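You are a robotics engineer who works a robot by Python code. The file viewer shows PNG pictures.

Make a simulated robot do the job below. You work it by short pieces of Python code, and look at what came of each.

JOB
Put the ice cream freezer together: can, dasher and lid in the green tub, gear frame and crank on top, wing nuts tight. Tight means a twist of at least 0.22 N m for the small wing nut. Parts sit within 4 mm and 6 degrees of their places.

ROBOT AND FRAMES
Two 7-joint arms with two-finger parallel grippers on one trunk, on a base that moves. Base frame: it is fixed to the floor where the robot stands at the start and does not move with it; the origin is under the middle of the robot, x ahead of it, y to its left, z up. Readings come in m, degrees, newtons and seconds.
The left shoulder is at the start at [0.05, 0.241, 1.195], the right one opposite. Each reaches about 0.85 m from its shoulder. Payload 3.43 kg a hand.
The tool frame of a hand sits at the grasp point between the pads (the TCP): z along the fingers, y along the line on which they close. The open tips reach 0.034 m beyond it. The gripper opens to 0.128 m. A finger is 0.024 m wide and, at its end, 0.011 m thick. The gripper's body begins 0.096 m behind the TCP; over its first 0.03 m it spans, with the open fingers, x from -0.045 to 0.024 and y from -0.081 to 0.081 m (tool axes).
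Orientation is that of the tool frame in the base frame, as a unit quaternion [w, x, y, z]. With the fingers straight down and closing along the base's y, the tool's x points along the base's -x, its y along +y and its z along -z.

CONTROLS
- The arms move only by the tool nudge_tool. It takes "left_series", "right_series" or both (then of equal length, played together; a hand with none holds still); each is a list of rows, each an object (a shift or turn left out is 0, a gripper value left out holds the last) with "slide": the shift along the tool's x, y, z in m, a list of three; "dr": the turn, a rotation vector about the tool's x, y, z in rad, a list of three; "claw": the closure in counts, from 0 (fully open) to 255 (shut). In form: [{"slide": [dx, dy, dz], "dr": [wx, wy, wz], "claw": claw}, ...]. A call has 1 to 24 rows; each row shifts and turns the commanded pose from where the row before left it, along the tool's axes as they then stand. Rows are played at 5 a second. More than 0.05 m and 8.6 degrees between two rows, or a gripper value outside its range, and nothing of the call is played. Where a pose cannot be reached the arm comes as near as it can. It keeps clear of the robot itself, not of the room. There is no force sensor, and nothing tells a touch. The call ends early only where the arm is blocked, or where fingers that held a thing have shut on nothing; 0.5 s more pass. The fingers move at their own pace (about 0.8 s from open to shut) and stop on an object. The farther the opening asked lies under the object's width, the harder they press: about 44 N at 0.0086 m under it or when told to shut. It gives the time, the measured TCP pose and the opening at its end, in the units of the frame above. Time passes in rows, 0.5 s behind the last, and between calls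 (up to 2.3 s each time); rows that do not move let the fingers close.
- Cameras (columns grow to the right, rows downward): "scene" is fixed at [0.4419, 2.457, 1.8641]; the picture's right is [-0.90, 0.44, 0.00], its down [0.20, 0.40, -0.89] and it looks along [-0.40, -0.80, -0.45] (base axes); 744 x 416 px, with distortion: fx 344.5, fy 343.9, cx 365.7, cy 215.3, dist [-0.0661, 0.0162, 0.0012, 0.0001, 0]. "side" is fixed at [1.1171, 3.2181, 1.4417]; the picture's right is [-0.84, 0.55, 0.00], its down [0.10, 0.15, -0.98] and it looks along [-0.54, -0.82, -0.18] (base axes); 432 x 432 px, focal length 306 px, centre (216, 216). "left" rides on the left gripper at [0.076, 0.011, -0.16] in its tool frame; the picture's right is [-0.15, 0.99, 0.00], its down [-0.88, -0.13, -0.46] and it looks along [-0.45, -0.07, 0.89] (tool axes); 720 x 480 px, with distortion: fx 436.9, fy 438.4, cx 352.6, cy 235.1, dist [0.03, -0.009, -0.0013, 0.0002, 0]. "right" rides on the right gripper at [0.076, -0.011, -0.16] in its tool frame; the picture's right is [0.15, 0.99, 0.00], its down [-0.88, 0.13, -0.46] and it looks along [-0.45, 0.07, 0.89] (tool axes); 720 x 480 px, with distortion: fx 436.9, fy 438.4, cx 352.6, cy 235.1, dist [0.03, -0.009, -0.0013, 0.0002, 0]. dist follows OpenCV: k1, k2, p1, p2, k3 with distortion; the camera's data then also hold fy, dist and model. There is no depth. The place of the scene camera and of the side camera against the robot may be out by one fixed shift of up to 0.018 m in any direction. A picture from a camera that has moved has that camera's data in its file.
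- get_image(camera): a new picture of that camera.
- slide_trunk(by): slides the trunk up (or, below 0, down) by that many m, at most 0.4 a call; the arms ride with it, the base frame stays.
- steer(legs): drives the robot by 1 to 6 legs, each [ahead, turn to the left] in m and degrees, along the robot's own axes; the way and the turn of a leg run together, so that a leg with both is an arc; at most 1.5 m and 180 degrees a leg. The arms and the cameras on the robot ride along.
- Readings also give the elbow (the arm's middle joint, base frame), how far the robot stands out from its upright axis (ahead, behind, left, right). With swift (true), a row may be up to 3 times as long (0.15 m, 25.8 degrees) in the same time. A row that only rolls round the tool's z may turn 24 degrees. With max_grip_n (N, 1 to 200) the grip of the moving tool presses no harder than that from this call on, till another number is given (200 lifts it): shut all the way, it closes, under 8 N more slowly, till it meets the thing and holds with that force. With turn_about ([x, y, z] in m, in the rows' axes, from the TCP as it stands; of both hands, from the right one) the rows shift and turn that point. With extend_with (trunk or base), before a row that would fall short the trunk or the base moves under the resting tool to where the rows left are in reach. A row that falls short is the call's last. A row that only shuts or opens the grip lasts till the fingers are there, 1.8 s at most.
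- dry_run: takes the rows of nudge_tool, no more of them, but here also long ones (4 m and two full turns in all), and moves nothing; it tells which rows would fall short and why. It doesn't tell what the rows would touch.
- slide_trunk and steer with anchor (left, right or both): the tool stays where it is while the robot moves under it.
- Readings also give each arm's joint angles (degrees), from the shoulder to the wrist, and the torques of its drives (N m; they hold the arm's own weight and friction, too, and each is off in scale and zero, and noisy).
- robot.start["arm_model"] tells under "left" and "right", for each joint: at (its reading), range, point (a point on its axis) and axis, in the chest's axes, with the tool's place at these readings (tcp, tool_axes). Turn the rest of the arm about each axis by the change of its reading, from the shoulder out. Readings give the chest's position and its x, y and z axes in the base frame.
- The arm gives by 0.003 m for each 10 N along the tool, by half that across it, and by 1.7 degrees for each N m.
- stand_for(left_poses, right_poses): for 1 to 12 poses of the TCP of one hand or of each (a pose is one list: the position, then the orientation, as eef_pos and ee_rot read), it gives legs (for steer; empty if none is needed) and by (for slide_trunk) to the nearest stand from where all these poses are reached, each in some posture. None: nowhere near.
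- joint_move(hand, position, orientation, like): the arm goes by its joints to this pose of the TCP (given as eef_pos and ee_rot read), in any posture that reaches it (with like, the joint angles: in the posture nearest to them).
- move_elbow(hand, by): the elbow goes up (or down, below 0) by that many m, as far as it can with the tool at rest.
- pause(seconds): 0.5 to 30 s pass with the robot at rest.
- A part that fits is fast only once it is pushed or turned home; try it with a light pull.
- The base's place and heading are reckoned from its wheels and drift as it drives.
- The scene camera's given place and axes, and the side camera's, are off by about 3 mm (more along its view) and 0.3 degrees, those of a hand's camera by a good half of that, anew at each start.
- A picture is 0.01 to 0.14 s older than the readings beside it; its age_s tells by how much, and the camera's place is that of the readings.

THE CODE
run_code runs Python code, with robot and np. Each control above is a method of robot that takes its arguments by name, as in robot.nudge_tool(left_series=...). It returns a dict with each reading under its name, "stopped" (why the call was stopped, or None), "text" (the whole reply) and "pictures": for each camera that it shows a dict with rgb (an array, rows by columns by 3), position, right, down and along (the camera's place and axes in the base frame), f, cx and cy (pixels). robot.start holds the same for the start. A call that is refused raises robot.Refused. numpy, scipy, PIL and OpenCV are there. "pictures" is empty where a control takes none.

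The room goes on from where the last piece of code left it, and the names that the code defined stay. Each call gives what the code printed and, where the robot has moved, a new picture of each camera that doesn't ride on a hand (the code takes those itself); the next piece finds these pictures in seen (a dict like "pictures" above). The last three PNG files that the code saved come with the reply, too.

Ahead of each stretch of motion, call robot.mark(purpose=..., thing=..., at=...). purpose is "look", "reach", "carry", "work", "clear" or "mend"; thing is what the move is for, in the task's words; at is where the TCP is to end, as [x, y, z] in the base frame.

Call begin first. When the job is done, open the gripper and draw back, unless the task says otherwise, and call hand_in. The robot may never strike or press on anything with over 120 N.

Request:
begin()

```text
The code runs in /workdir/runs/start0.
time: 0.0
left_eef_pos: [0.3071, 0.522, 1.1121]
left_ee_rot: [0.0, 0.0, 1.0, 0.0]
left_gripper_width: 0.1281
left_joint angles: [35.4, 107.4, -19.7, 103.1, 108.0, -102.7, 7.0]
left_joint torques: [3.55, 10.99, 9.2, -2.88, -0.01, -0.03, 0.0]
left_elbow: [0.0156, 0.541, 1.2781]
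right_eef_pos: [0.287, -0.101, 1.1529]
right_ee_rot: [0.0, 0.0, 1.0, 0.001]
right_gripper_width: 0.1278
right_joint angles: [99.6, 27.0, -58.2, 120.7, -61.9, 115.2, -77.4]
right_joint torques: [11.0, -0.01, 4.91, -2.04, 0.04, 0.01, 0.04]
right_elbow: [0.3283, -0.3702, 1.2536]
trunk travel left (down, up): [-0.366, 0.035]
robot x, y, heading: [0.0015, -0.0016, -0.1]
stands out: [0.393, 0.28, 0.604, 0.435]
chest position: [0.0003, 0.0003, 1.195]
chest axes: [[1.0, 0.0, 0.0], [0.0, 1.0, 0.0], [0.0, 0.0, 1.0]]
at 0 s; pictures: scene, side
```

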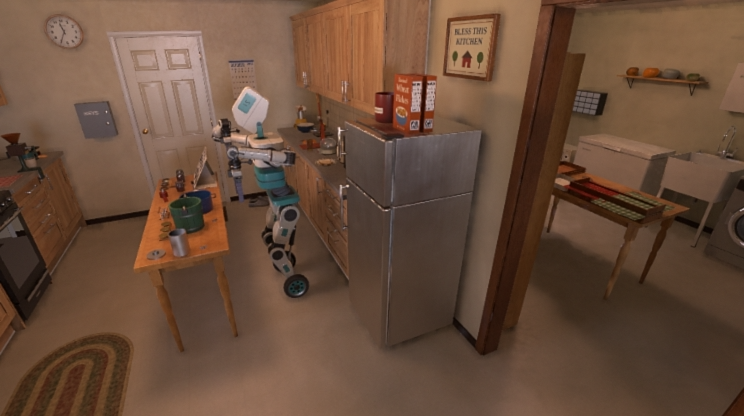

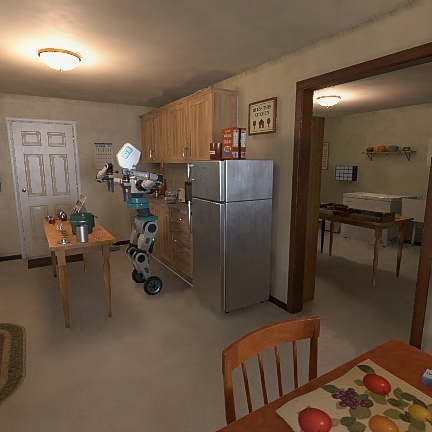

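```python
from PIL import Image
import cv2
print(robot.start.keys())
print(robot.start['arm_model'])
P={}
for c in ['scene','side','left','right']:
    r=robot.get_image(camera=c)
    P[c]=r['pictures'][c]
    print(c,{k:v for k,v in P[c].items() if k!='rgb'})
Image.fromarray(P['left']['rgb']).save('l.png')
Image.fromarray(P['right']['rgb']).save('r.png')
a=Image.fromarray(P['scene']['rgb']).crop((120,130,260,290)).resize((980,1120),Image.BICUBIC)
b=Image.fromarray(P['side']['rgb']).crop((30,180,130,270)).resize((1000,900),Image.BICUBIC)
c=Image.new('RGB',(1980,1120));c.paste(a,(0,0));c.paste(b,(980,0));c.save('s.png')
```

```text
dict_keys(['stopped', 'text', 'time', 'left_eef_pos', 'left_ee_rot', 'left_gripper_width', 'left_joint angles', 'left_joint torques', 'left_elbow', 'right_eef_pos', 'right_ee_rot', 'right_gripper_width', 'right_joint angles', 'right_joint torques', 'right_elbow', 'trunk travel left (down, up)', 'robot x, y, heading', 'stands out', 'chest position', 'chest axes', 'pictures', 'arm_model'])
{'left': {'at': [35.37, 107.4, -19.69, 103.07, 108.0, -102.71, 6.98], 'range': [[-66.0, 170.0], [-23.0, 147.0], [-147.0, 147.0], [2.0, 144.0], [-164.0, 164.0], [-115.0, 115.0], [-172.0, 172.0]], 'point': [[0.05, 0.1767, 0.0], [0.05, 0.2411, 0.0], [0.0339, 0.3299, 0.0227], [0.0154, 0.539, 0.0813], [0.1093, 0.5467, 0.1084], [0.3069, 0.5227, 0.1534], [0.3069, 0.5227, 0.0984]], 'axis': [[0.0, -1.0, 0.0], [0.8155, 0.0, 0.5788], [0.1731, -0.9542, -0.2439], [0.2453, 0.2816, -0.9277], [-0.9683, 0.1176, -0.2203], [-0.1206, -0.9927, -0.0001], [-0.0003, 0.0, 1.0]], 'slides': [False, False, False, False, False, False, False], 'tcp': [0.3069, 0.5227, -0.0826], 'tool_axes': [[-1.0, -0.001, -0.0003], [-0.001, 1.0, 0.0], [0.0003, 0.0, -1.0]]}, 'right': {'at': [99.59, 26.97, -58.2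, 120.71, -61.94, 115.15, -77.4], 'range': [[-66.0, 170.0], [-23.0, 147.0], [-147.0, 147.0], [2.0, 144.0], [-164.0, 164.0], [-115.0, 115.0], [-172.0, 172.0]], 'point': [[0.05, -0.1768, 0.0], [0.05, -0.2412, 0.0], [0.1317, -0.2833, 0.0138], [0.3283, -0.3666, 0.0577], [0.3274, -0.2819, 0.1071], [0.2871, -0.1018, 0.194], [0.2871, -0.1017, 0.139]], 'axis': [[0.0, -1.0, 0.0], [0.1666, 0.0, -0.986], [0.8788, -0.4536, 0.1485], [-0.3773, -0.4696, 0.7982], [-0.1975, 0.8829, 0.426], [-0.9759, -0.2182, -0.0003], [0.0001, 0.0012, -1.0]], 'slides': [False, False, False, False, False, False, False], 'tcp': [0.2871, -0.1015, -0.042], 'tool_axes': [[-1.0, 0.0001, -0.0001], [0.0001, 1.0, 0.0012], [0.0001, 0.0012, -1.0]]}}
scene {'position': array([0.4419, 2.457 , 1.8641]), 'right': array([-0.8958,  0.4444,  0.    ]), 'down': array([ 0.1983,  0.3997, -0.8949]), 'along': array([-0.3977, -0.8017, -0.4462]), 'f': 344.5, 'cx': 365.7, 'cy': 215.3, 'fy': 343.9, 'dist': array([-0.0661,  0.0162,  0.0012,  0.0001,  0.    ]), 'model': 'radial', 'age_s': 0.064}
side {'position': array([1.1171, 3.2181, 1.4417]), 'right': array([-0.8372,  0.547 ,  0.    ]), 'down': array([ 0.0964,  0.1475, -0.9843]), 'along': array([-0.5384, -0.8241, -0.1762]), 'f': 306.2, 'cx': 216.0, 'cy': 216.0, 'age_s': 0.084}
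left {'position': array([0.2313, 0.5341, 1.2705]), 'right': array([1.445e-01, 9.895e-01, 2.000e-04]), 'down': array([ 0.8804, -0.1286,  0.4564]), 'along': array([ 0.4517, -0.0658, -0.8898]), 'f': 436.9, 'cx': 352.6, 'cy': 235.1, 'fy': 438.4, 'dist': array([ 0.03  , -0.009 , -0.0013,  0.0002,  0.    ]), 'model': 'radial', 'age_s': 0.021}
right {'position': array([ 0.2104, -0.1115,  1.3106]), 'right': array([-1.472e-01,  9.891e-01,  8.000e-04]), 'down': array([0.88  , 0.1305, 0.4565]), 'along': array([ 0.4515,  0.0679, -0.8897]), 'f': 436.9, 'cx': 352.6, 'cy': 235.1, 'fy': 438.4, 'dist': array([ 0.03  , -0.009 , -0.0013,  0.0002,  0.    ]), 'model': 'radial', 'age_s': 0.027}
at 0 s; pictures: l.png, r.png, s.png
```

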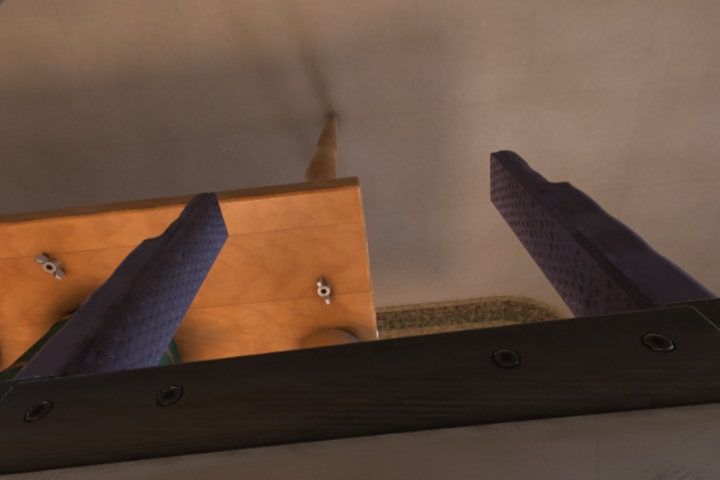

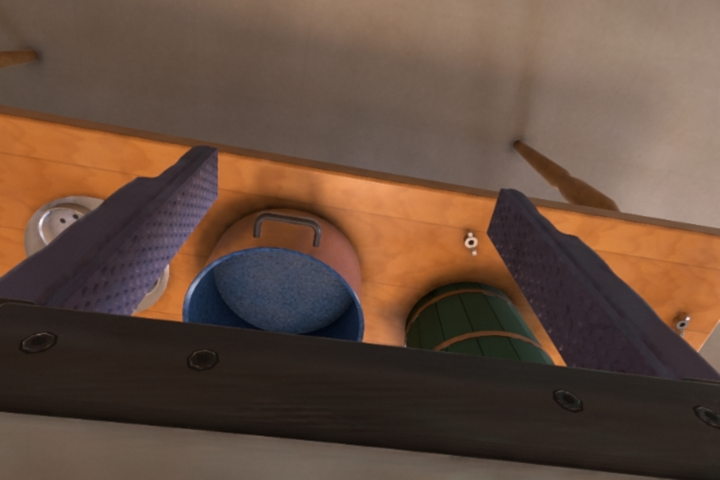

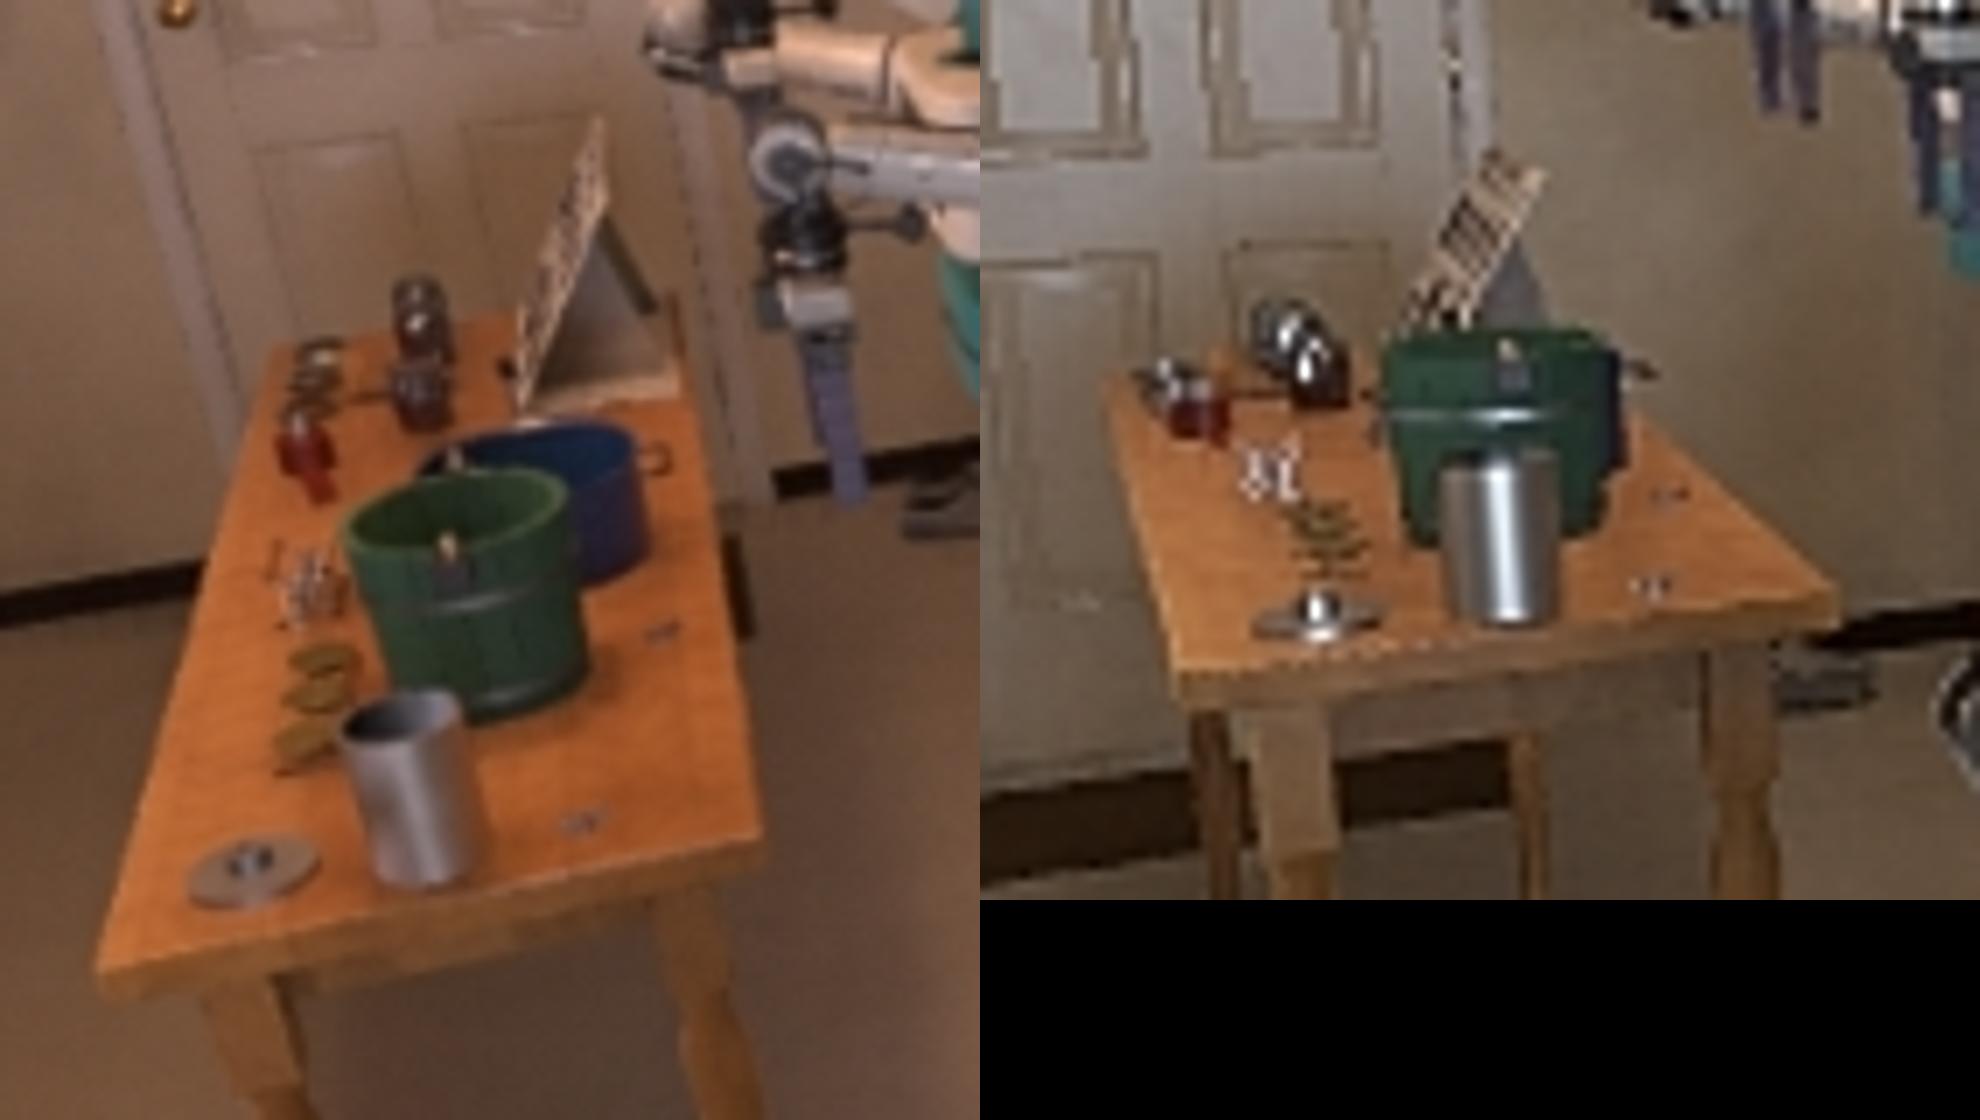

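```python
from scipy.spatial.transform import Rotation as Rot
def Kd(p):
    K=np.array([[p['f'],0,p['cx']],[0,p.get('fy',p['f']),p['cy']],[0,0,1.]])
    d=np.array(p.get('dist',np.zeros(5)),float)
    return K,d
def camR(p):
    M=np.stack([p['right'],p['down'],p['along']],1)
    u,s,vt=np.linalg.svd(M); return u@vt
def ray(p,uv):
    K,d=Kd(p)
    x=cv2.undistortPoints(np.array([[uv]],float),K,d)[0,0]
    v=camR(p)@np.array([x[0],x[1],1]); return np.array(p['position']),v/np.linalg.norm(v)
def proj(p,X):
    K,d=Kd(p); X=np.atleast_2d(np.array(X,float))
    Xc=(X-p['position'])@camR(p)
    return cv2.projectPoints(Xc,np.zeros(3),np.zeros(3),K,d)[0][:,0]
def onz(p,uv,z):
    o,v=ray(p,uv); return o+v*(z-o[2])/v[2]
def tri(*obs):
    A=np.zeros((3,3));b=np.zeros(3)
    for p,uv in obs:
        o,v=ray(p,uv);M=np.eye(3)-np.outer(v,v);A+=M;b+=M@o
    X=np.linalg.solve(A,b)
    return X.round(4),[ (proj(p,X)[0]-uv).round(1) for p,uv in obs]
np.set_printoptions(precision=4,suppress=True)
sc=lambda u,v:(u/7+120-.5,v/7+130-.5)
sd=lambda u,v:((u-980)/10+30-.5,v/10+180-.5)
print('corner',tri((P['left'],(358,186)),(P['scene'],sc(765,835)),(P['side'],sd(1835,585))))
print('nut1',tri((P['left'],(324,291)),(P['right'],(684,321)),(P['scene'],sc(585,822))))
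print('nut2',tri((P['left'],(50,266)),(P['right'],(471,242)),(P['scene'],sc(660,632))))
print('nut1',tri((P['left'],(324,291)),(P['right'],(684,321))))
print('nut2',tri((P['left'],(50,266)),(P['right'],(471,242))))
for n,uv in dict(c1=(100,970),c2=(765,835),c3=(272,345),lid=(255,872),can=(428,865),tub=(490,680),ol1=(305,745),ol2=(315,695),ol3=(325,660),white=(310,595),red=(305,460),g1=(315,380),g2=(420,410),g3=(420,345),pot=(560,550),book=(600,395)).items():
    print(n,onz(P['scene'],sc(*uv),0.76))
```

```text
corner (array([0.4155, 0.5137, 0.7669]), [array([-0.2, -4.5]), array([-2.1, -0.4]), array([0.8, 0.2])])
nut1 (array([0.5515, 0.4465, 0.7777]), [array([-1.5, -5.1]), array([2.3, 0.4]), array([-1.3, -0.1])])
nut2 (array([0.4638, 0.0965, 0.7773]), [array([-5.9, -3.4]), array([ 3.6, -2.1]), array([-1.5,  0.4])])
nut1 (array([0.5568, 0.447 , 0.7757]), [array([-0.3, -2.7]), array([-0. ,  2.4])])
nut2 (array([0.4722, 0.0954, 0.7699]), [array([-0.1, -0.7]), array([-0.1,  0.6])])
c1 [0.9208 0.4881 0.76  ]
c2 [0.404  0.5118 0.76  ]
c3 [ 0.8633 -1.0901  0.76  ]
lid [0.8117 0.38   0.76  ]
can [0.6743 0.4341 0.76  ]
tub [0.6157 0.0916 0.76  ]
ol1 [0.7796 0.1534 0.76  ]
ol2 [0.7741 0.0475 0.76  ]
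ol3 [ 0.7673 -0.0303  0.76  ]
white [ 0.7866 -0.2035  0.76  ]
red [ 0.8058 -0.6192  0.76  ]
g1 [ 0.8043 -0.9136  0.76  ]
g2 [ 0.6781 -0.7318  0.76  ]
g3 [ 0.6781 -0.9926  0.76  ]
pot [ 0.5372 -0.2023  0.76  ]
book [ 0.4677 -0.6799  0.76  ]
at 0 s; pictures: none, as the robot has not moved
```

```python
def avg(cam,n=6):
    ps=[robot.get_image(camera=cam)['pictures'][cam] for i in range(n)]
    p=dict(ps[-1]);p['rgb']=np.mean([q['rgb'].astype(float) for q in ps],0).round().astype(np.uint8);return p
def crop(p,box,s,marks=None,gamma=1.0,lines=None):
    im=p['rgb'] if isinstance(p,dict) else p
    im=(255*(im/255.)**gamma).astype(np.uint8)
    a=np.array(Image.fromarray(im).crop(box).resize((int((box[2]-box[0])*s),int((box[3]-box[1])*s)),Image.BICUBIC))
    f=lambda uv:(int(round((uv[0]+.5-box[0])*s)),int(round((uv[1]+.5-box[1])*s)))
    if marks is not None:
        for uv in marks: cv2.circle(a,f(uv),2,(0,255,0),-1)
    if lines is not None:
        cols=[(0,255,0),(255,0,255),(0,255,255),(255,255,0),(255,0,0),(255,255,255)]
        for i,L in enumerate(lines):
            cv2.polylines(a,[np.array([f(uv) for uv in L],np.int32)],False,cols[i%6],1,cv2.LINE_AA)
    return Image.fromarray(a)
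def side_by(*ims):
    W=sum(i.width for i in ims);H=max(i.height for i in ims);c=Image.new('RGB',(W,H));x=0
    for i in ims:c.paste(i,(x,0));x+=i.width
    return c
S0=avg('scene');D0=avg('side')
def L(p,pts): return proj(p,pts)
ls=[[(x,0,z) for z in np.linspace(0,1.2,13)] for x in (0,0.1,0.2,0.3)]+[[(x,0,0.76) for x in np.linspace(0,0.4,5)]]
side_by(crop(S0,(170,80,330,310),5,gamma=.75,lines=[L(S0,l) for l in ls]),crop(D0,(70,130,180,310),6.4,gamma=.8,lines=[L(D0,l) for l in ls])).save('s.png')
print(robot.stand_for(left_poses=[[0.81,0.38,0.79,0,0,1,0],[0.62,0.09,1.1,0,0,1,0]]))
print(robot.get_image(camera='left')['text'])
```

```text
{'stopped': None, 'text': 'legs: [[0.0, 18.4], [0.2372, 0.0], [0.0, -33.4]]\nby: -0.1', 'legs': [[0.0, 18.4], [0.2372, 0.0], [0.0, -33.4]], 'by': -0.1, 'pictures': {}}
taken
at 0 s; pictures: scene, side, s.png
```

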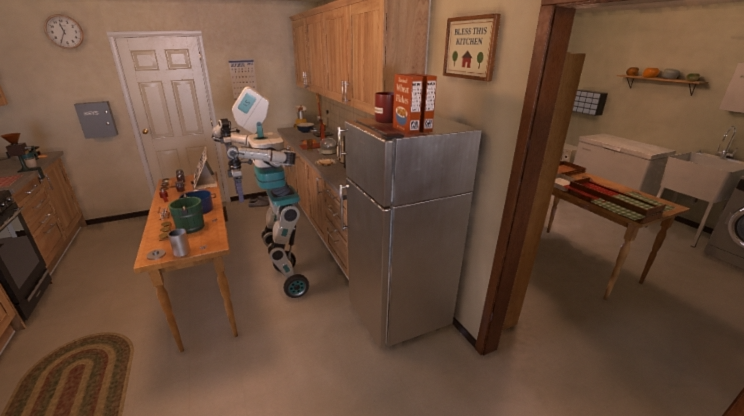

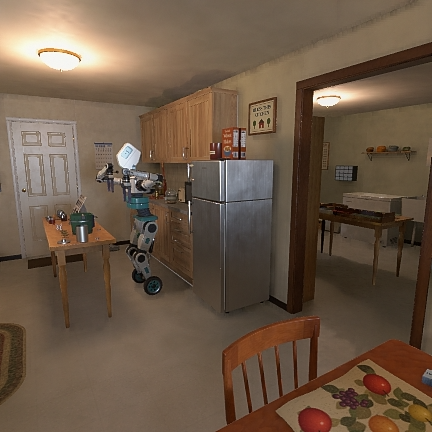

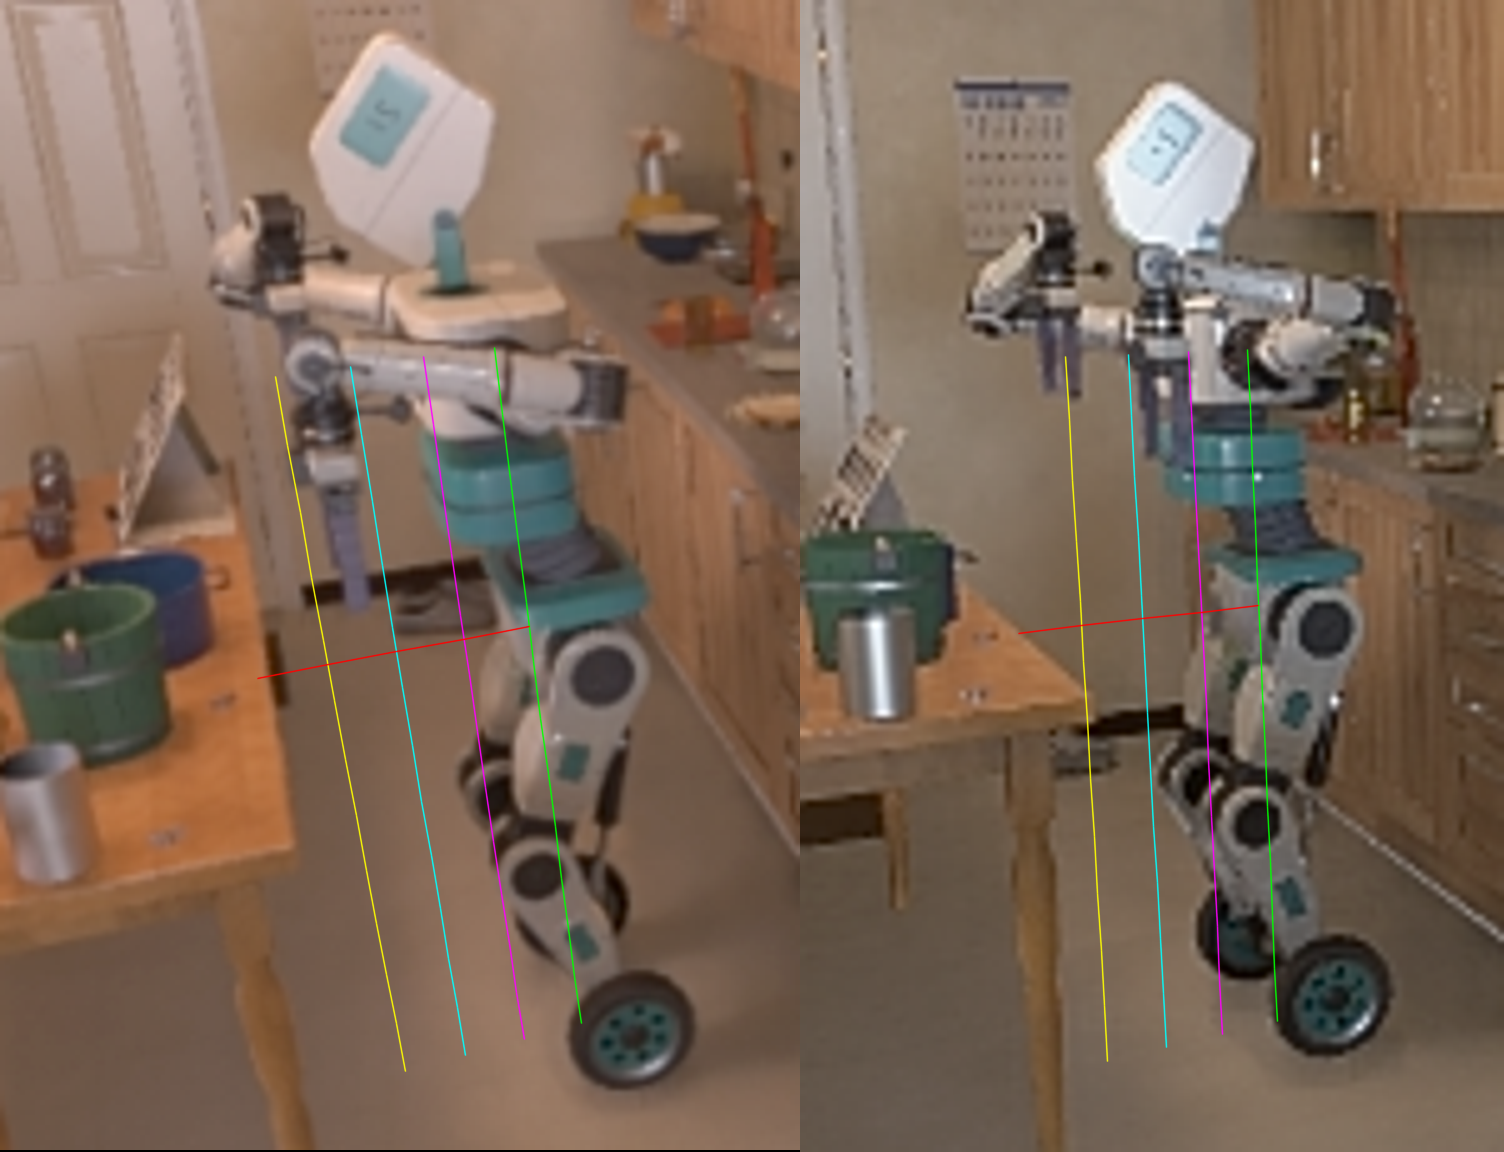

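```python
robot.mark(purpose='reach',thing='can',at=[0.547,0.522,1.112])
R=robot.steer(legs=[[0.24,0]])
print(R['text'])
L1=avg('left',3);R1=avg('right',3)
crop(L1,(0,0,720,480),2).save('l.png');crop(R1,(0,0,720,480),2).save('r.png')
```

```text
time: 2.1
left_eef_pos: [0.5461, 0.5203, 1.1123]
left_ee_rot: [0.0, 0.001, 1.0, 0.0]
left_gripper_width: 0.1281
left_joint angles: [35.4, 107.4, -19.7, 103.1, 108.0, -102.7, 7.0]
left_joint torques: [3.49, 10.93, 9.12, -2.89, -0.01, -0.11, 0.0]
left_elbow: [0.2522, 0.536, 1.275]
right_eef_pos: [0.5253, -0.1039, 1.1527]
right_ee_rot: [0.001, 0.001, 1.0, 0.001]
right_gripper_width: 0.1278
right_joint angles: [99.6, 27.0, -58.2, 120.7, -61.9, 115.1, -77.4]
right_joint torques: [11.3, 0.23, 4.92, -2.02, 0.04, 0.04, 0.03]
right_elbow: [0.5659, -0.3685, 1.2526]
trunk travel left (down, up): [-0.366, 0.035]
robot x, y, heading: [0.2411, 0.0021, -0.1]
stands out: [0.393, 0.28, 0.604, 0.435]
chest position: [0.2373, -0.0007, 1.1949]
chest axes: [[1.0, -0.0026, -0.0004], [0.0026, 1.0, 0.0], [0.0004, 0.0, 1.0]]
at 2 s; pictures: scene, side, l.png, r.png
```

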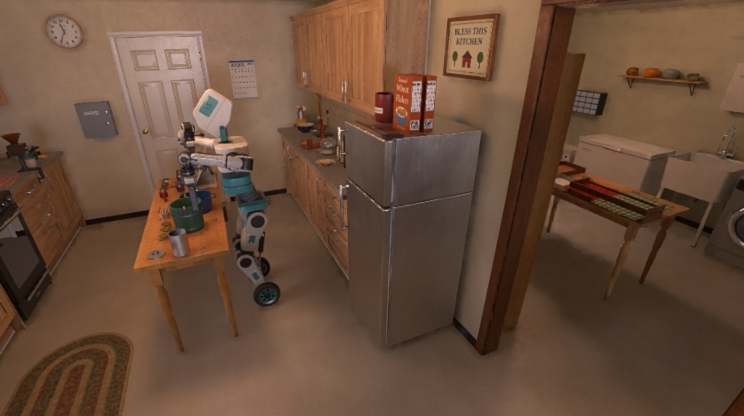

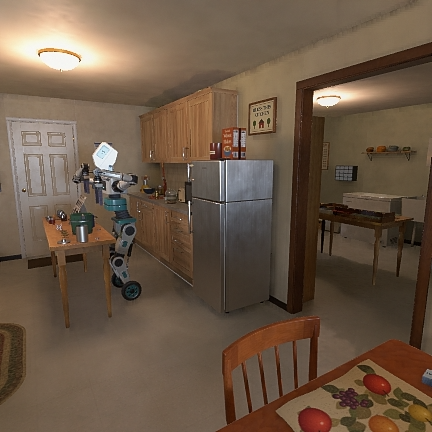

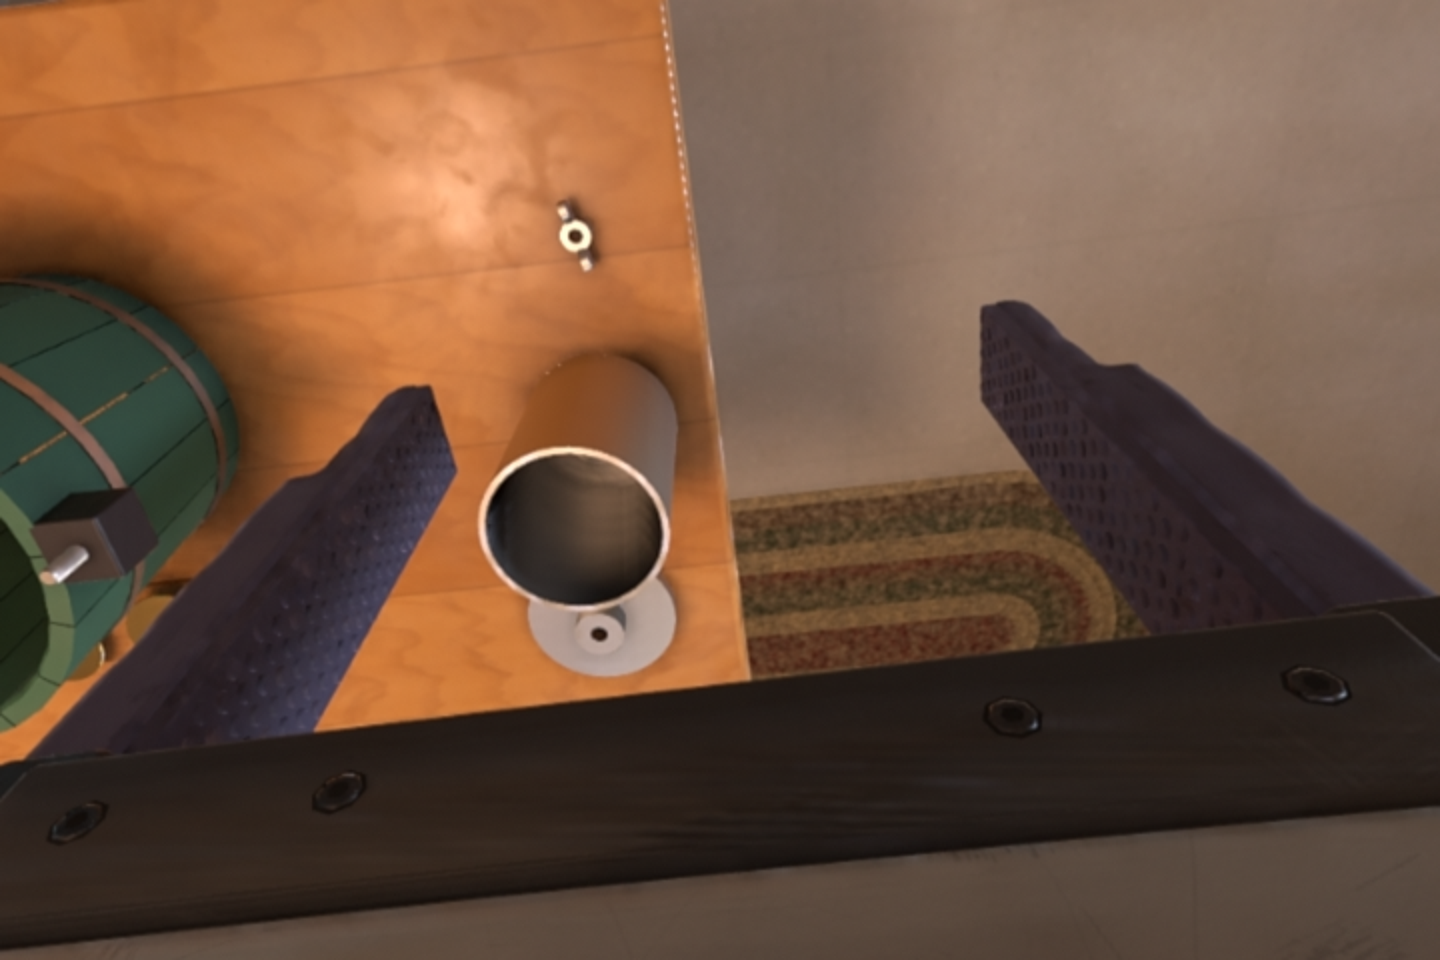

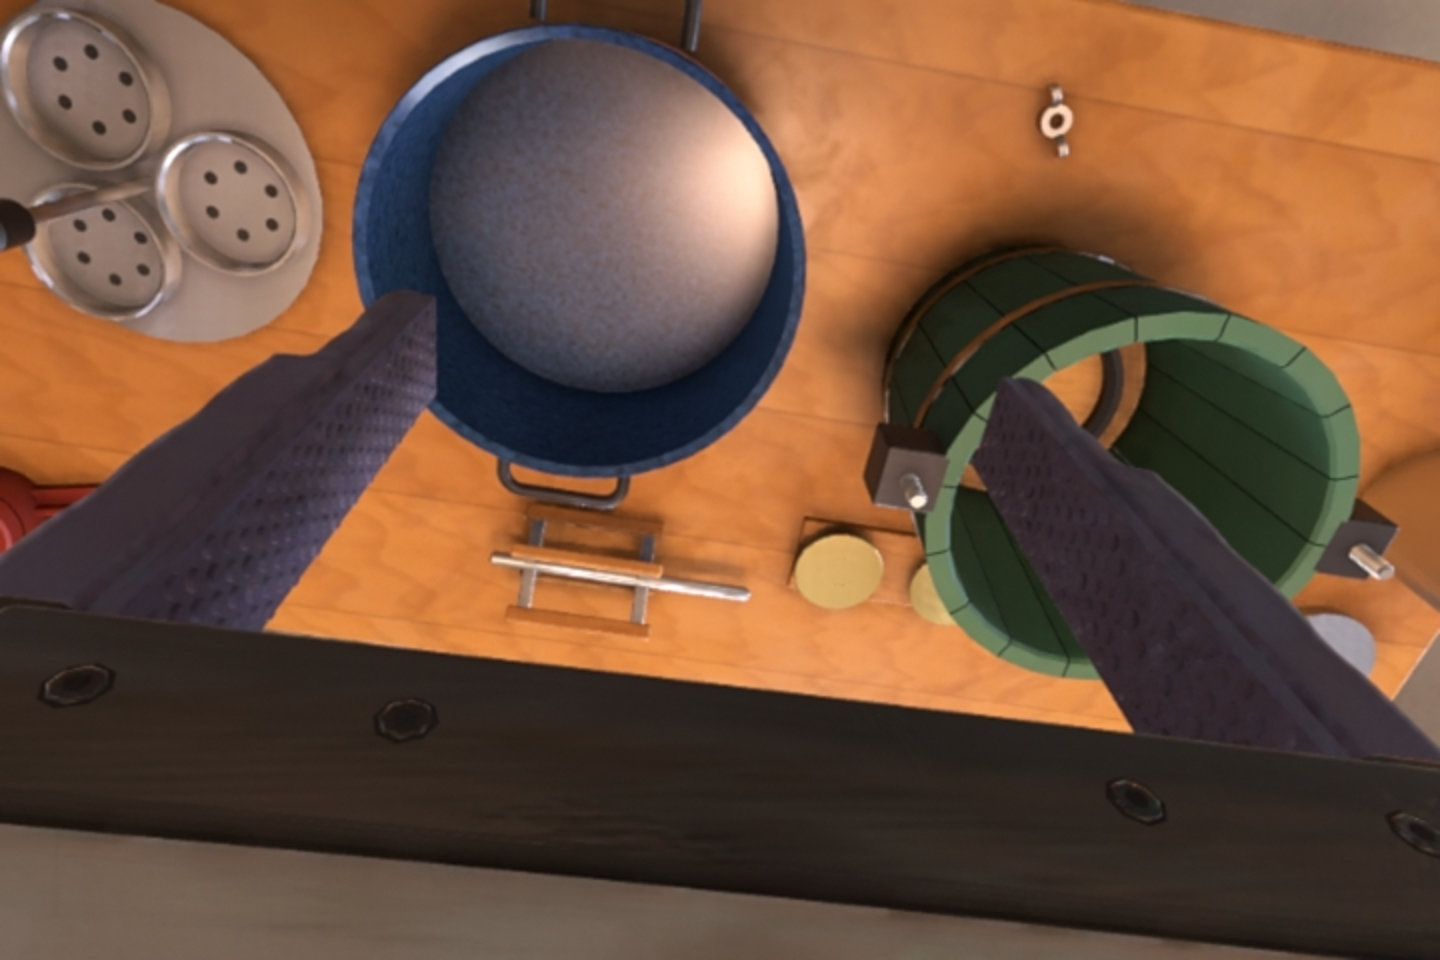

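```python
h=lambda u,v:(u/2-.5,v/2-.5)
print('nutL',tri((P['left'],(324,291)),(L1,h(575,236))))
print('nutR',tri((P['right'],(471,242)),(R1,h(1057,121))))
print('studL top',tri((L1,h(50,577)),(R1,h(1385,571))))
print('block corner',tri((L1,h(96,515)),(R1,h(1397,527))))
print('block corner',tri((L1,h(125,575)),(R1,h(1368,578))))
from scipy.optimize import least_squares
def circ(c,r,n=73):
    t=np.linspace(0,2*np.pi,n);return np.array(c)+r*np.stack([np.cos(t),np.sin(t),0*t],1)
def fitc(p,uvs,z):
    X=np.array([onz(p,uv,z) for uv in uvs])[:,:2]
    s=least_squares(lambda q:np.linalg.norm(X-q[:2],axis=1)-q[2],[*X.mean(0),0.04])
    return s.x,np.abs(s.fun).max().round(4)
canrim=[h(*q) for q in [(479,525),(570,446),(670,535),(585,611),(505,468),(645,478),(510,582),(648,584)]]
for z in (0.87,0.88,0.89,0.9): print(z,fitc(L1,canrim,z))
print('can base',fitc(L1,[h(*q) for q in [(545,372),(570,356),(600,351),(635,359),(662,381),(677,415)]],0.76))
tubrim=[h(*q) for q in [(1137,317),(1232,313),(1307,346),(1352,406),(1358,480),(1064,677),(996,657),(947,612),(923,553),(1049,351)]]
for z in (0.90,0.92,0.94): print(z,fitc(R1,tubrim,z))
side_by(crop(L1,(220,160,360,350),6),crop(L1,(0,220,100,320),8)).save('l.png')
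side_by(crop(R1,(230,230,400,330),6),crop(R1,(420,150,600,280),5)).save('r.png')
S1=avg('scene',10);D1=avg('side',10)
side_by(crop(S0,(145,160,205,210),16,gamma=.8),crop(D0,(38,200,88,240),18)).save('s.png')
```

```text
nutL (array([0.5653, 0.4442, 0.7698]), [array([-1. ,  0.2]), array([ 1.2, -0.2])])
nutR (array([0.4708, 0.0939, 0.7704]), [array([-0.8, -0.2]), array([1. , 0.2])])
studL top (array([0.6318, 0.234 , 0.9643]), [array([-0.2, -1.5]), array([-0.1,  1.3])])
block corner (array([0.6171, 0.2475, 0.9437]), [array([-0.1, -0.4]), array([-0.1,  0.4])])
block corner (array([0.6466, 0.2471, 0.9448]), [array([-0.1, -0.8]), array([-0.1,  0.7])])
0.87 (array([0.6979, 0.4272, 0.0505]), np.float64(0.001))
0.88 (array([0.6922, 0.4298, 0.0492]), np.float64(0.001))
0.89 (array([0.6865, 0.4324, 0.0479]), np.float64(0.0009))
0.9 (array([0.6808, 0.435 , 0.0467]), np.float64(0.0009))
can base (array([0.684 , 0.4331, 0.0478]), np.float64(0.0002))
0.9 (array([0.6499, 0.1494, 0.1131]), np.float64(0.0008))
0.92 (array([0.64  , 0.1366, 0.1076]), np.float64(0.0007))
0.94 (array([0.6302, 0.1237, 0.1021]), np.float64(0.0007))
at 2 s; pictures: l.png, r.png, s.png
```

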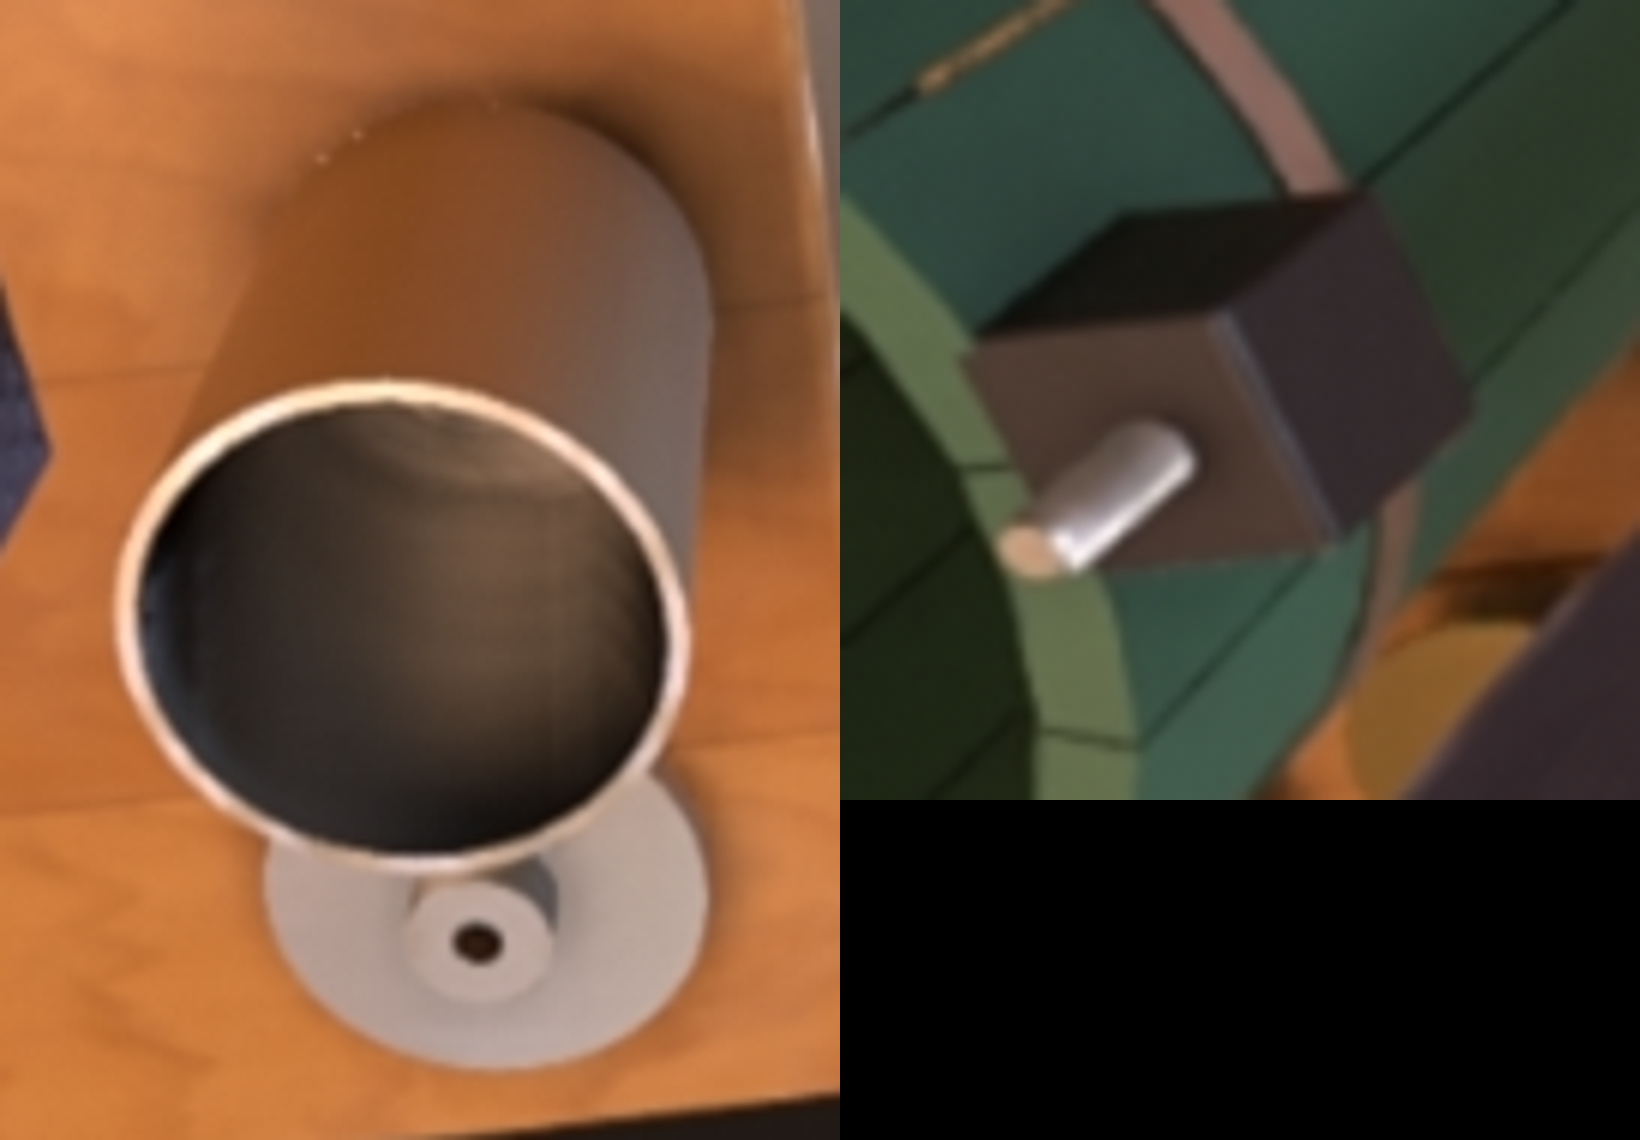

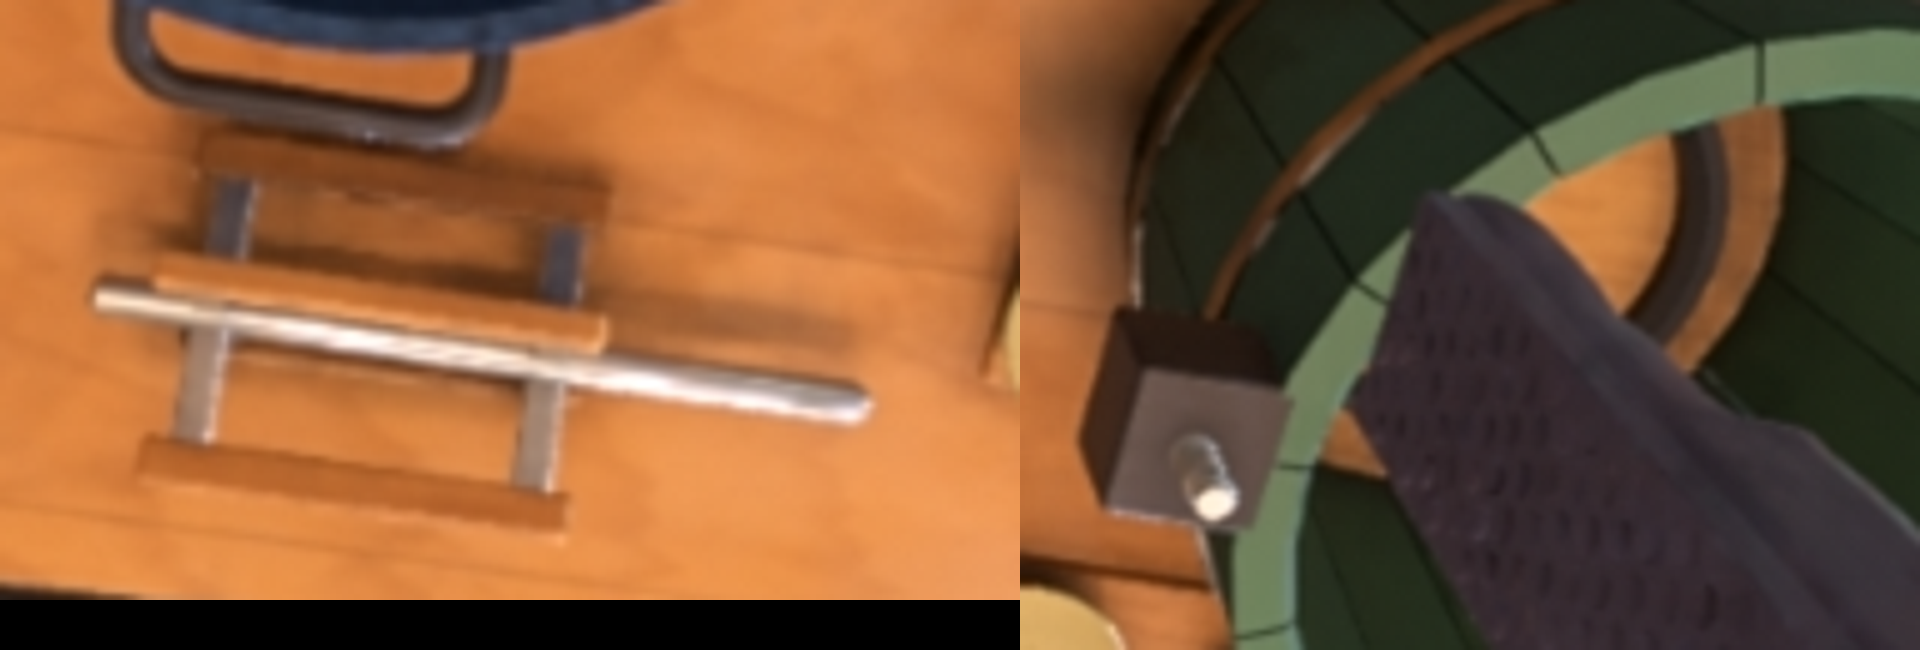

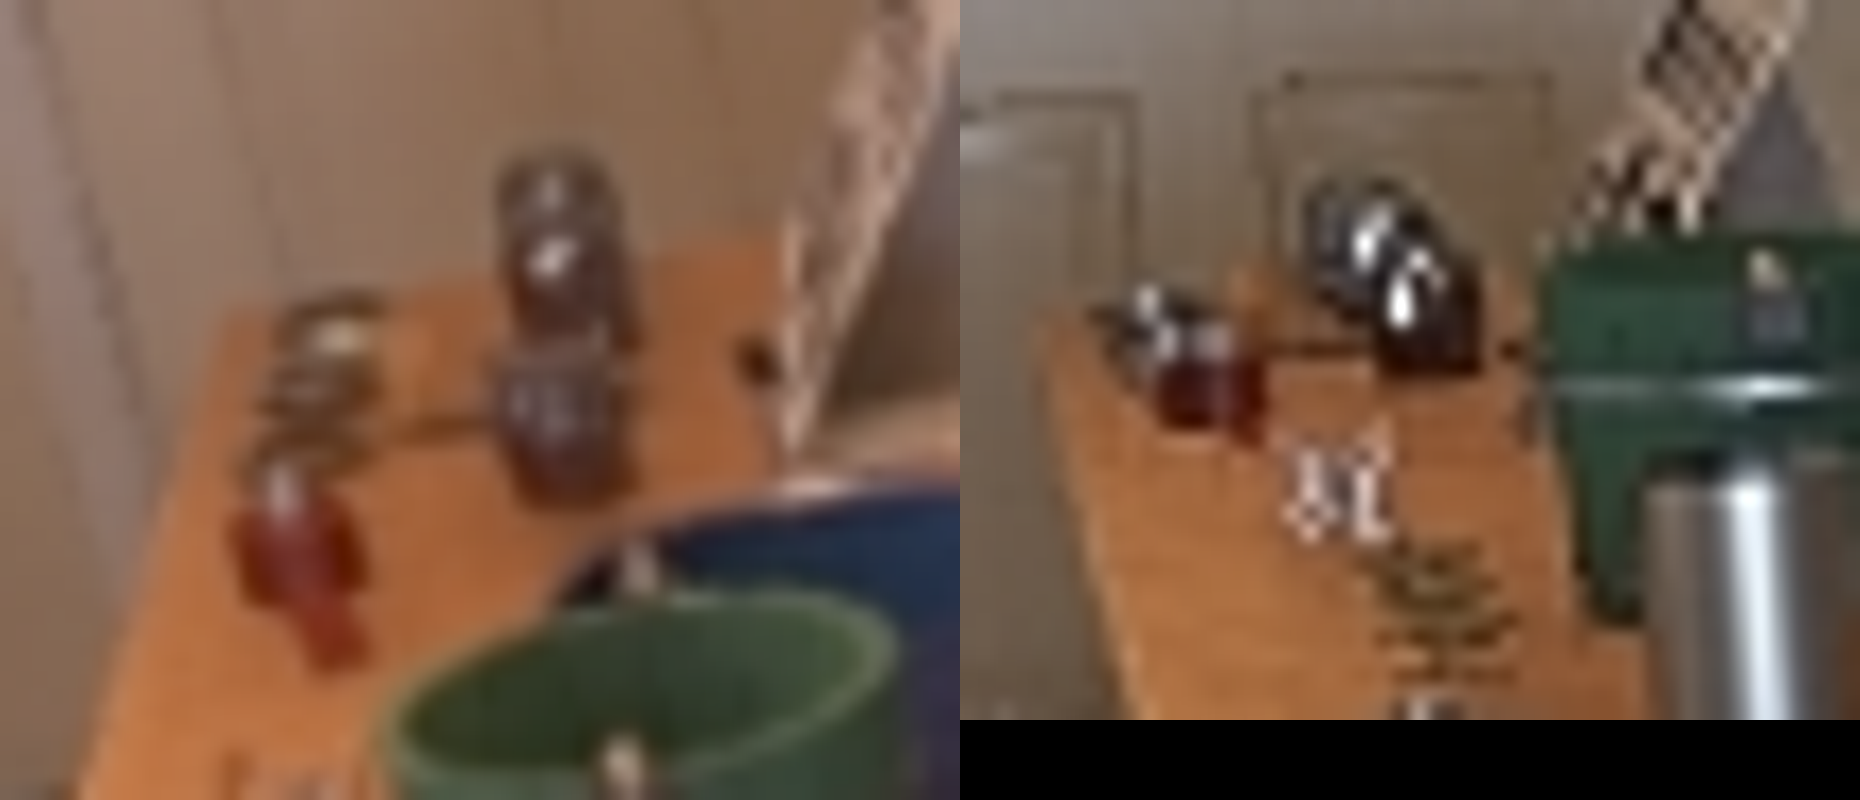

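```python
from scipy.spatial.transform import Slerp
from scipy.ndimage import gaussian_filter1d
def q2R(q): return Rot.from_quat([q[1],q[2],q[3],q[0]])
def R2q(r):
    q=r.as_quat();return [q[3],q[0],q[1],q[2]]
def pose(hand,r=None):
    r=r or R
    return np.array(r[hand+'_eef_pos'],float),q2R(r[hand+'_ee_rot'])
DOWN=q2R([0,0,1,0])
def rot(ax,deg):
    return Rot.from_euler(ax,deg,degrees=True)
def yaw(d): return rot('z',d)*DOWN
def w2c(w): return float(np.clip(255*(1-w/0.128),0,255))
def plan(start,wps,v=0.04,w=7.5,blend=0.8,n=None,ease=True):
    """wps: list of (pos,Rot). returns list of poses (smooth)"""
    pts=[start]+[(np.array(p,float),r) for p,r in wps]
    s=[0]
    for a,b in zip(pts[:-1],pts[1:]):
        s.append(s[-1]+max(np.linalg.norm(b[0]-a[0])/v,np.degrees((a[1].inv()*b[1]).magnitude())/w,1e-3))
    s=np.array(s);T=s[-1];N=600;u=np.linspace(0,T,N)
    Pp=np.stack([np.interp(u,s,[p[0][i] for p in pts]) for i in range(3)],1)
    Q=Slerp(s,Rot.concatenate([p[1] for p in pts]))(np.clip(u,0,T)).as_quat()
    for i in range(1,N):
        if Q[i]@Q[i-1]<0:Q[i]*=-1
    if len(wps)>1 and blend>0:
        sg=blend*0.5/T*N
        def sm(A):
            B=np.concatenate([2*A[0]-A[:0:-1],A,2*A[-1]-A[-2::-1]]);return gaussian_filter1d(B,sg,axis=0)[N-1:2*N-1]
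        Pp=sm(Pp);Q=sm(Q)
    if n is None: n=int(np.ceil(T+(1.6 if ease else 0)-1e-6))
    n=max(n,1)
    sp=np.ones(n)
    if ease and n>=3:
        sp[0]=0.5;sp[-1]=0.35
        if n>=5: sp[1]=0.85;sp[-2]=0.7
    t=np.cumsum(sp)/sp.sum()*T
    out=[]
    for ti in t:
        out.append((np.array([np.interp(ti,u,Pp[:,i]) for i in range(3)]),Rot.from_quat([np.interp(ti,u,Q[:,i]) for i in range(4)])))
    out[-1]=pts[-1]
    return out
def rows(start,poses,claw=None):
    out=[];p0,r0=start
    for i,(p,r) in enumerate(poses):
        d={'slide':r0.inv().apply(p-p0).tolist(),'dr':(r0.inv()*r).as_rotvec().tolist()}
        if claw is not None:
            if isinstance(claw,dict):
                if i in claw:d['claw']=claw[i]
            elif i==0:d['claw']=claw
        out.append(d);p0,r0=p,r
    return out
def show(hand):
    p,r=pose(hand)
    print(hand,'t',R['time'],'pos',p,'rv(from down)',np.degrees((r*DOWN.inv()).as_rotvec()).round(2),'w',R[hand+'_gripper_width'],'stop',R['stopped'])
    print('   q',R[hand+'_joint angles'],'tau',R[hand+'_joint torques'],'elb',R[hand+'_elbow'],'chest',R['chest position'])
CMD={}
def go(hand,wps,claw=None,dry=False,grip=None,fromcmd=False,**kw):
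    global R
    st=CMD[hand] if fromcmd else pose(hand)
    ps=plan(st,wps,**kw);rs=rows(st,ps,claw)
    if dry:
        print(len(rs),'rows',robot.dry_run(**{hand+'_series':rs[:24]})['text']);return
    assert len(rs)<=24,len(rs)
    a={hand+'_series':rs}
    if grip:a['max_grip_n']=grip
    R=robot.nudge_tool(**a);CMD[hand]=ps[-1];show(hand)
    print('   err mm',((pose(hand)[0]-ps[-1][0])*1000).round(1),'deg',np.degrees((pose(hand)[1]*ps[-1][1].inv()).as_rotvec()).round(2),list(R['pictures']))
def dry(hand,wps):
    print(robot.dry_run(**{hand+'_series':rows(pose(hand),[(np.array(p,float),r) for p,r in wps])})['text'])
def grip(hand,claw,n=None):
    global R
    a={hand+'_series':[{'claw':claw}]}
    if n:a['max_grip_n']=n
    R=robot.nudge_tool(**a);show(hand)
AM=robot.start['arm_model']
def fk(hand,q,chest=None,A=None):
    m=AM[hand];T=Rot.identity();t=np.zeros(3);pts=[];axs=[]
    for i in range(7):
        p=np.array(m['point'][i]);a=np.array(m['axis'][i]);a=a/np.linalg.norm(a)
        pts.append(T.apply(p)+t);axs.append(T.apply(a))
        r=Rot.from_rotvec(a*np.radians(q[i]-m['at'][i]))
        t=T.apply(p-r.apply(p))+t;T=T*r
    tcp=T.apply(m['tcp'])+t;Rt=T*Rot.from_matrix(np.array(m['tool_axes']).T)
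    c=np.array(R['chest position'] if chest is None else chest);A=Rot.from_matrix(np.array(R['chest axes'])) if A is None else A
    return A.apply(tcp)+c,A*Rt,A.apply(np.array(pts))+c,A.apply(np.array(axs))
print(fk('left',R['left_joint angles'])[0],fk('right',R['right_joint angles'])[0])
dry('left',[((0.684,0.433,0.97),DOWN),((0.684,0.433,0.88),DOWN),((0.684,0.42,1.11),DOWN),((0.628,0.121,1.11),DOWN),((0.628,0.121,0.89),DOWN)])
print('lid',onz(L1,h(599,634),0.785),fitc(L1,[(220+u/6-.5,160+v/6-.5) for u,v in [(265,890),(300,985),(400,1055),(500,1070),(620,1040),(690,970),(708,890),(680,810)]],0.767))
print('dasher',onz(R1,h(492,558),0.78),onz(R1,h(750,595),0.78))
print('studR',onz(R1,(420+(1215-1020)/5-.5,150+500/5-.5),0.9643))
dry('left',[((0.82,0.39,0.9),DOWN),((0.82,0.39,0.8),DOWN)])
```

```text
[0.5429 0.5227 1.1125] [ 0.5246 -0.1014  1.1531]
left hand would fall short: row 5 (row 5: joint 1, 2 at its end (1 is at the shoulder); short by 0.067 m and 0.0 degrees; another posture of the arm reaches the last pose; with extend_with the robot looks for a place from which the rows are in reach)
lid [0.8286 0.4037 0.785 ] (array([0.8294, 0.4037, 0.0523]), np.float64(0.0005))
dasher [ 0.8084 -0.217   0.78  ] [ 0.8137 -0.0281  0.78  ]
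studR [0.6245 0.0085 0.9643]
every row is in reach
at 2 s; pictures: scene, side
```

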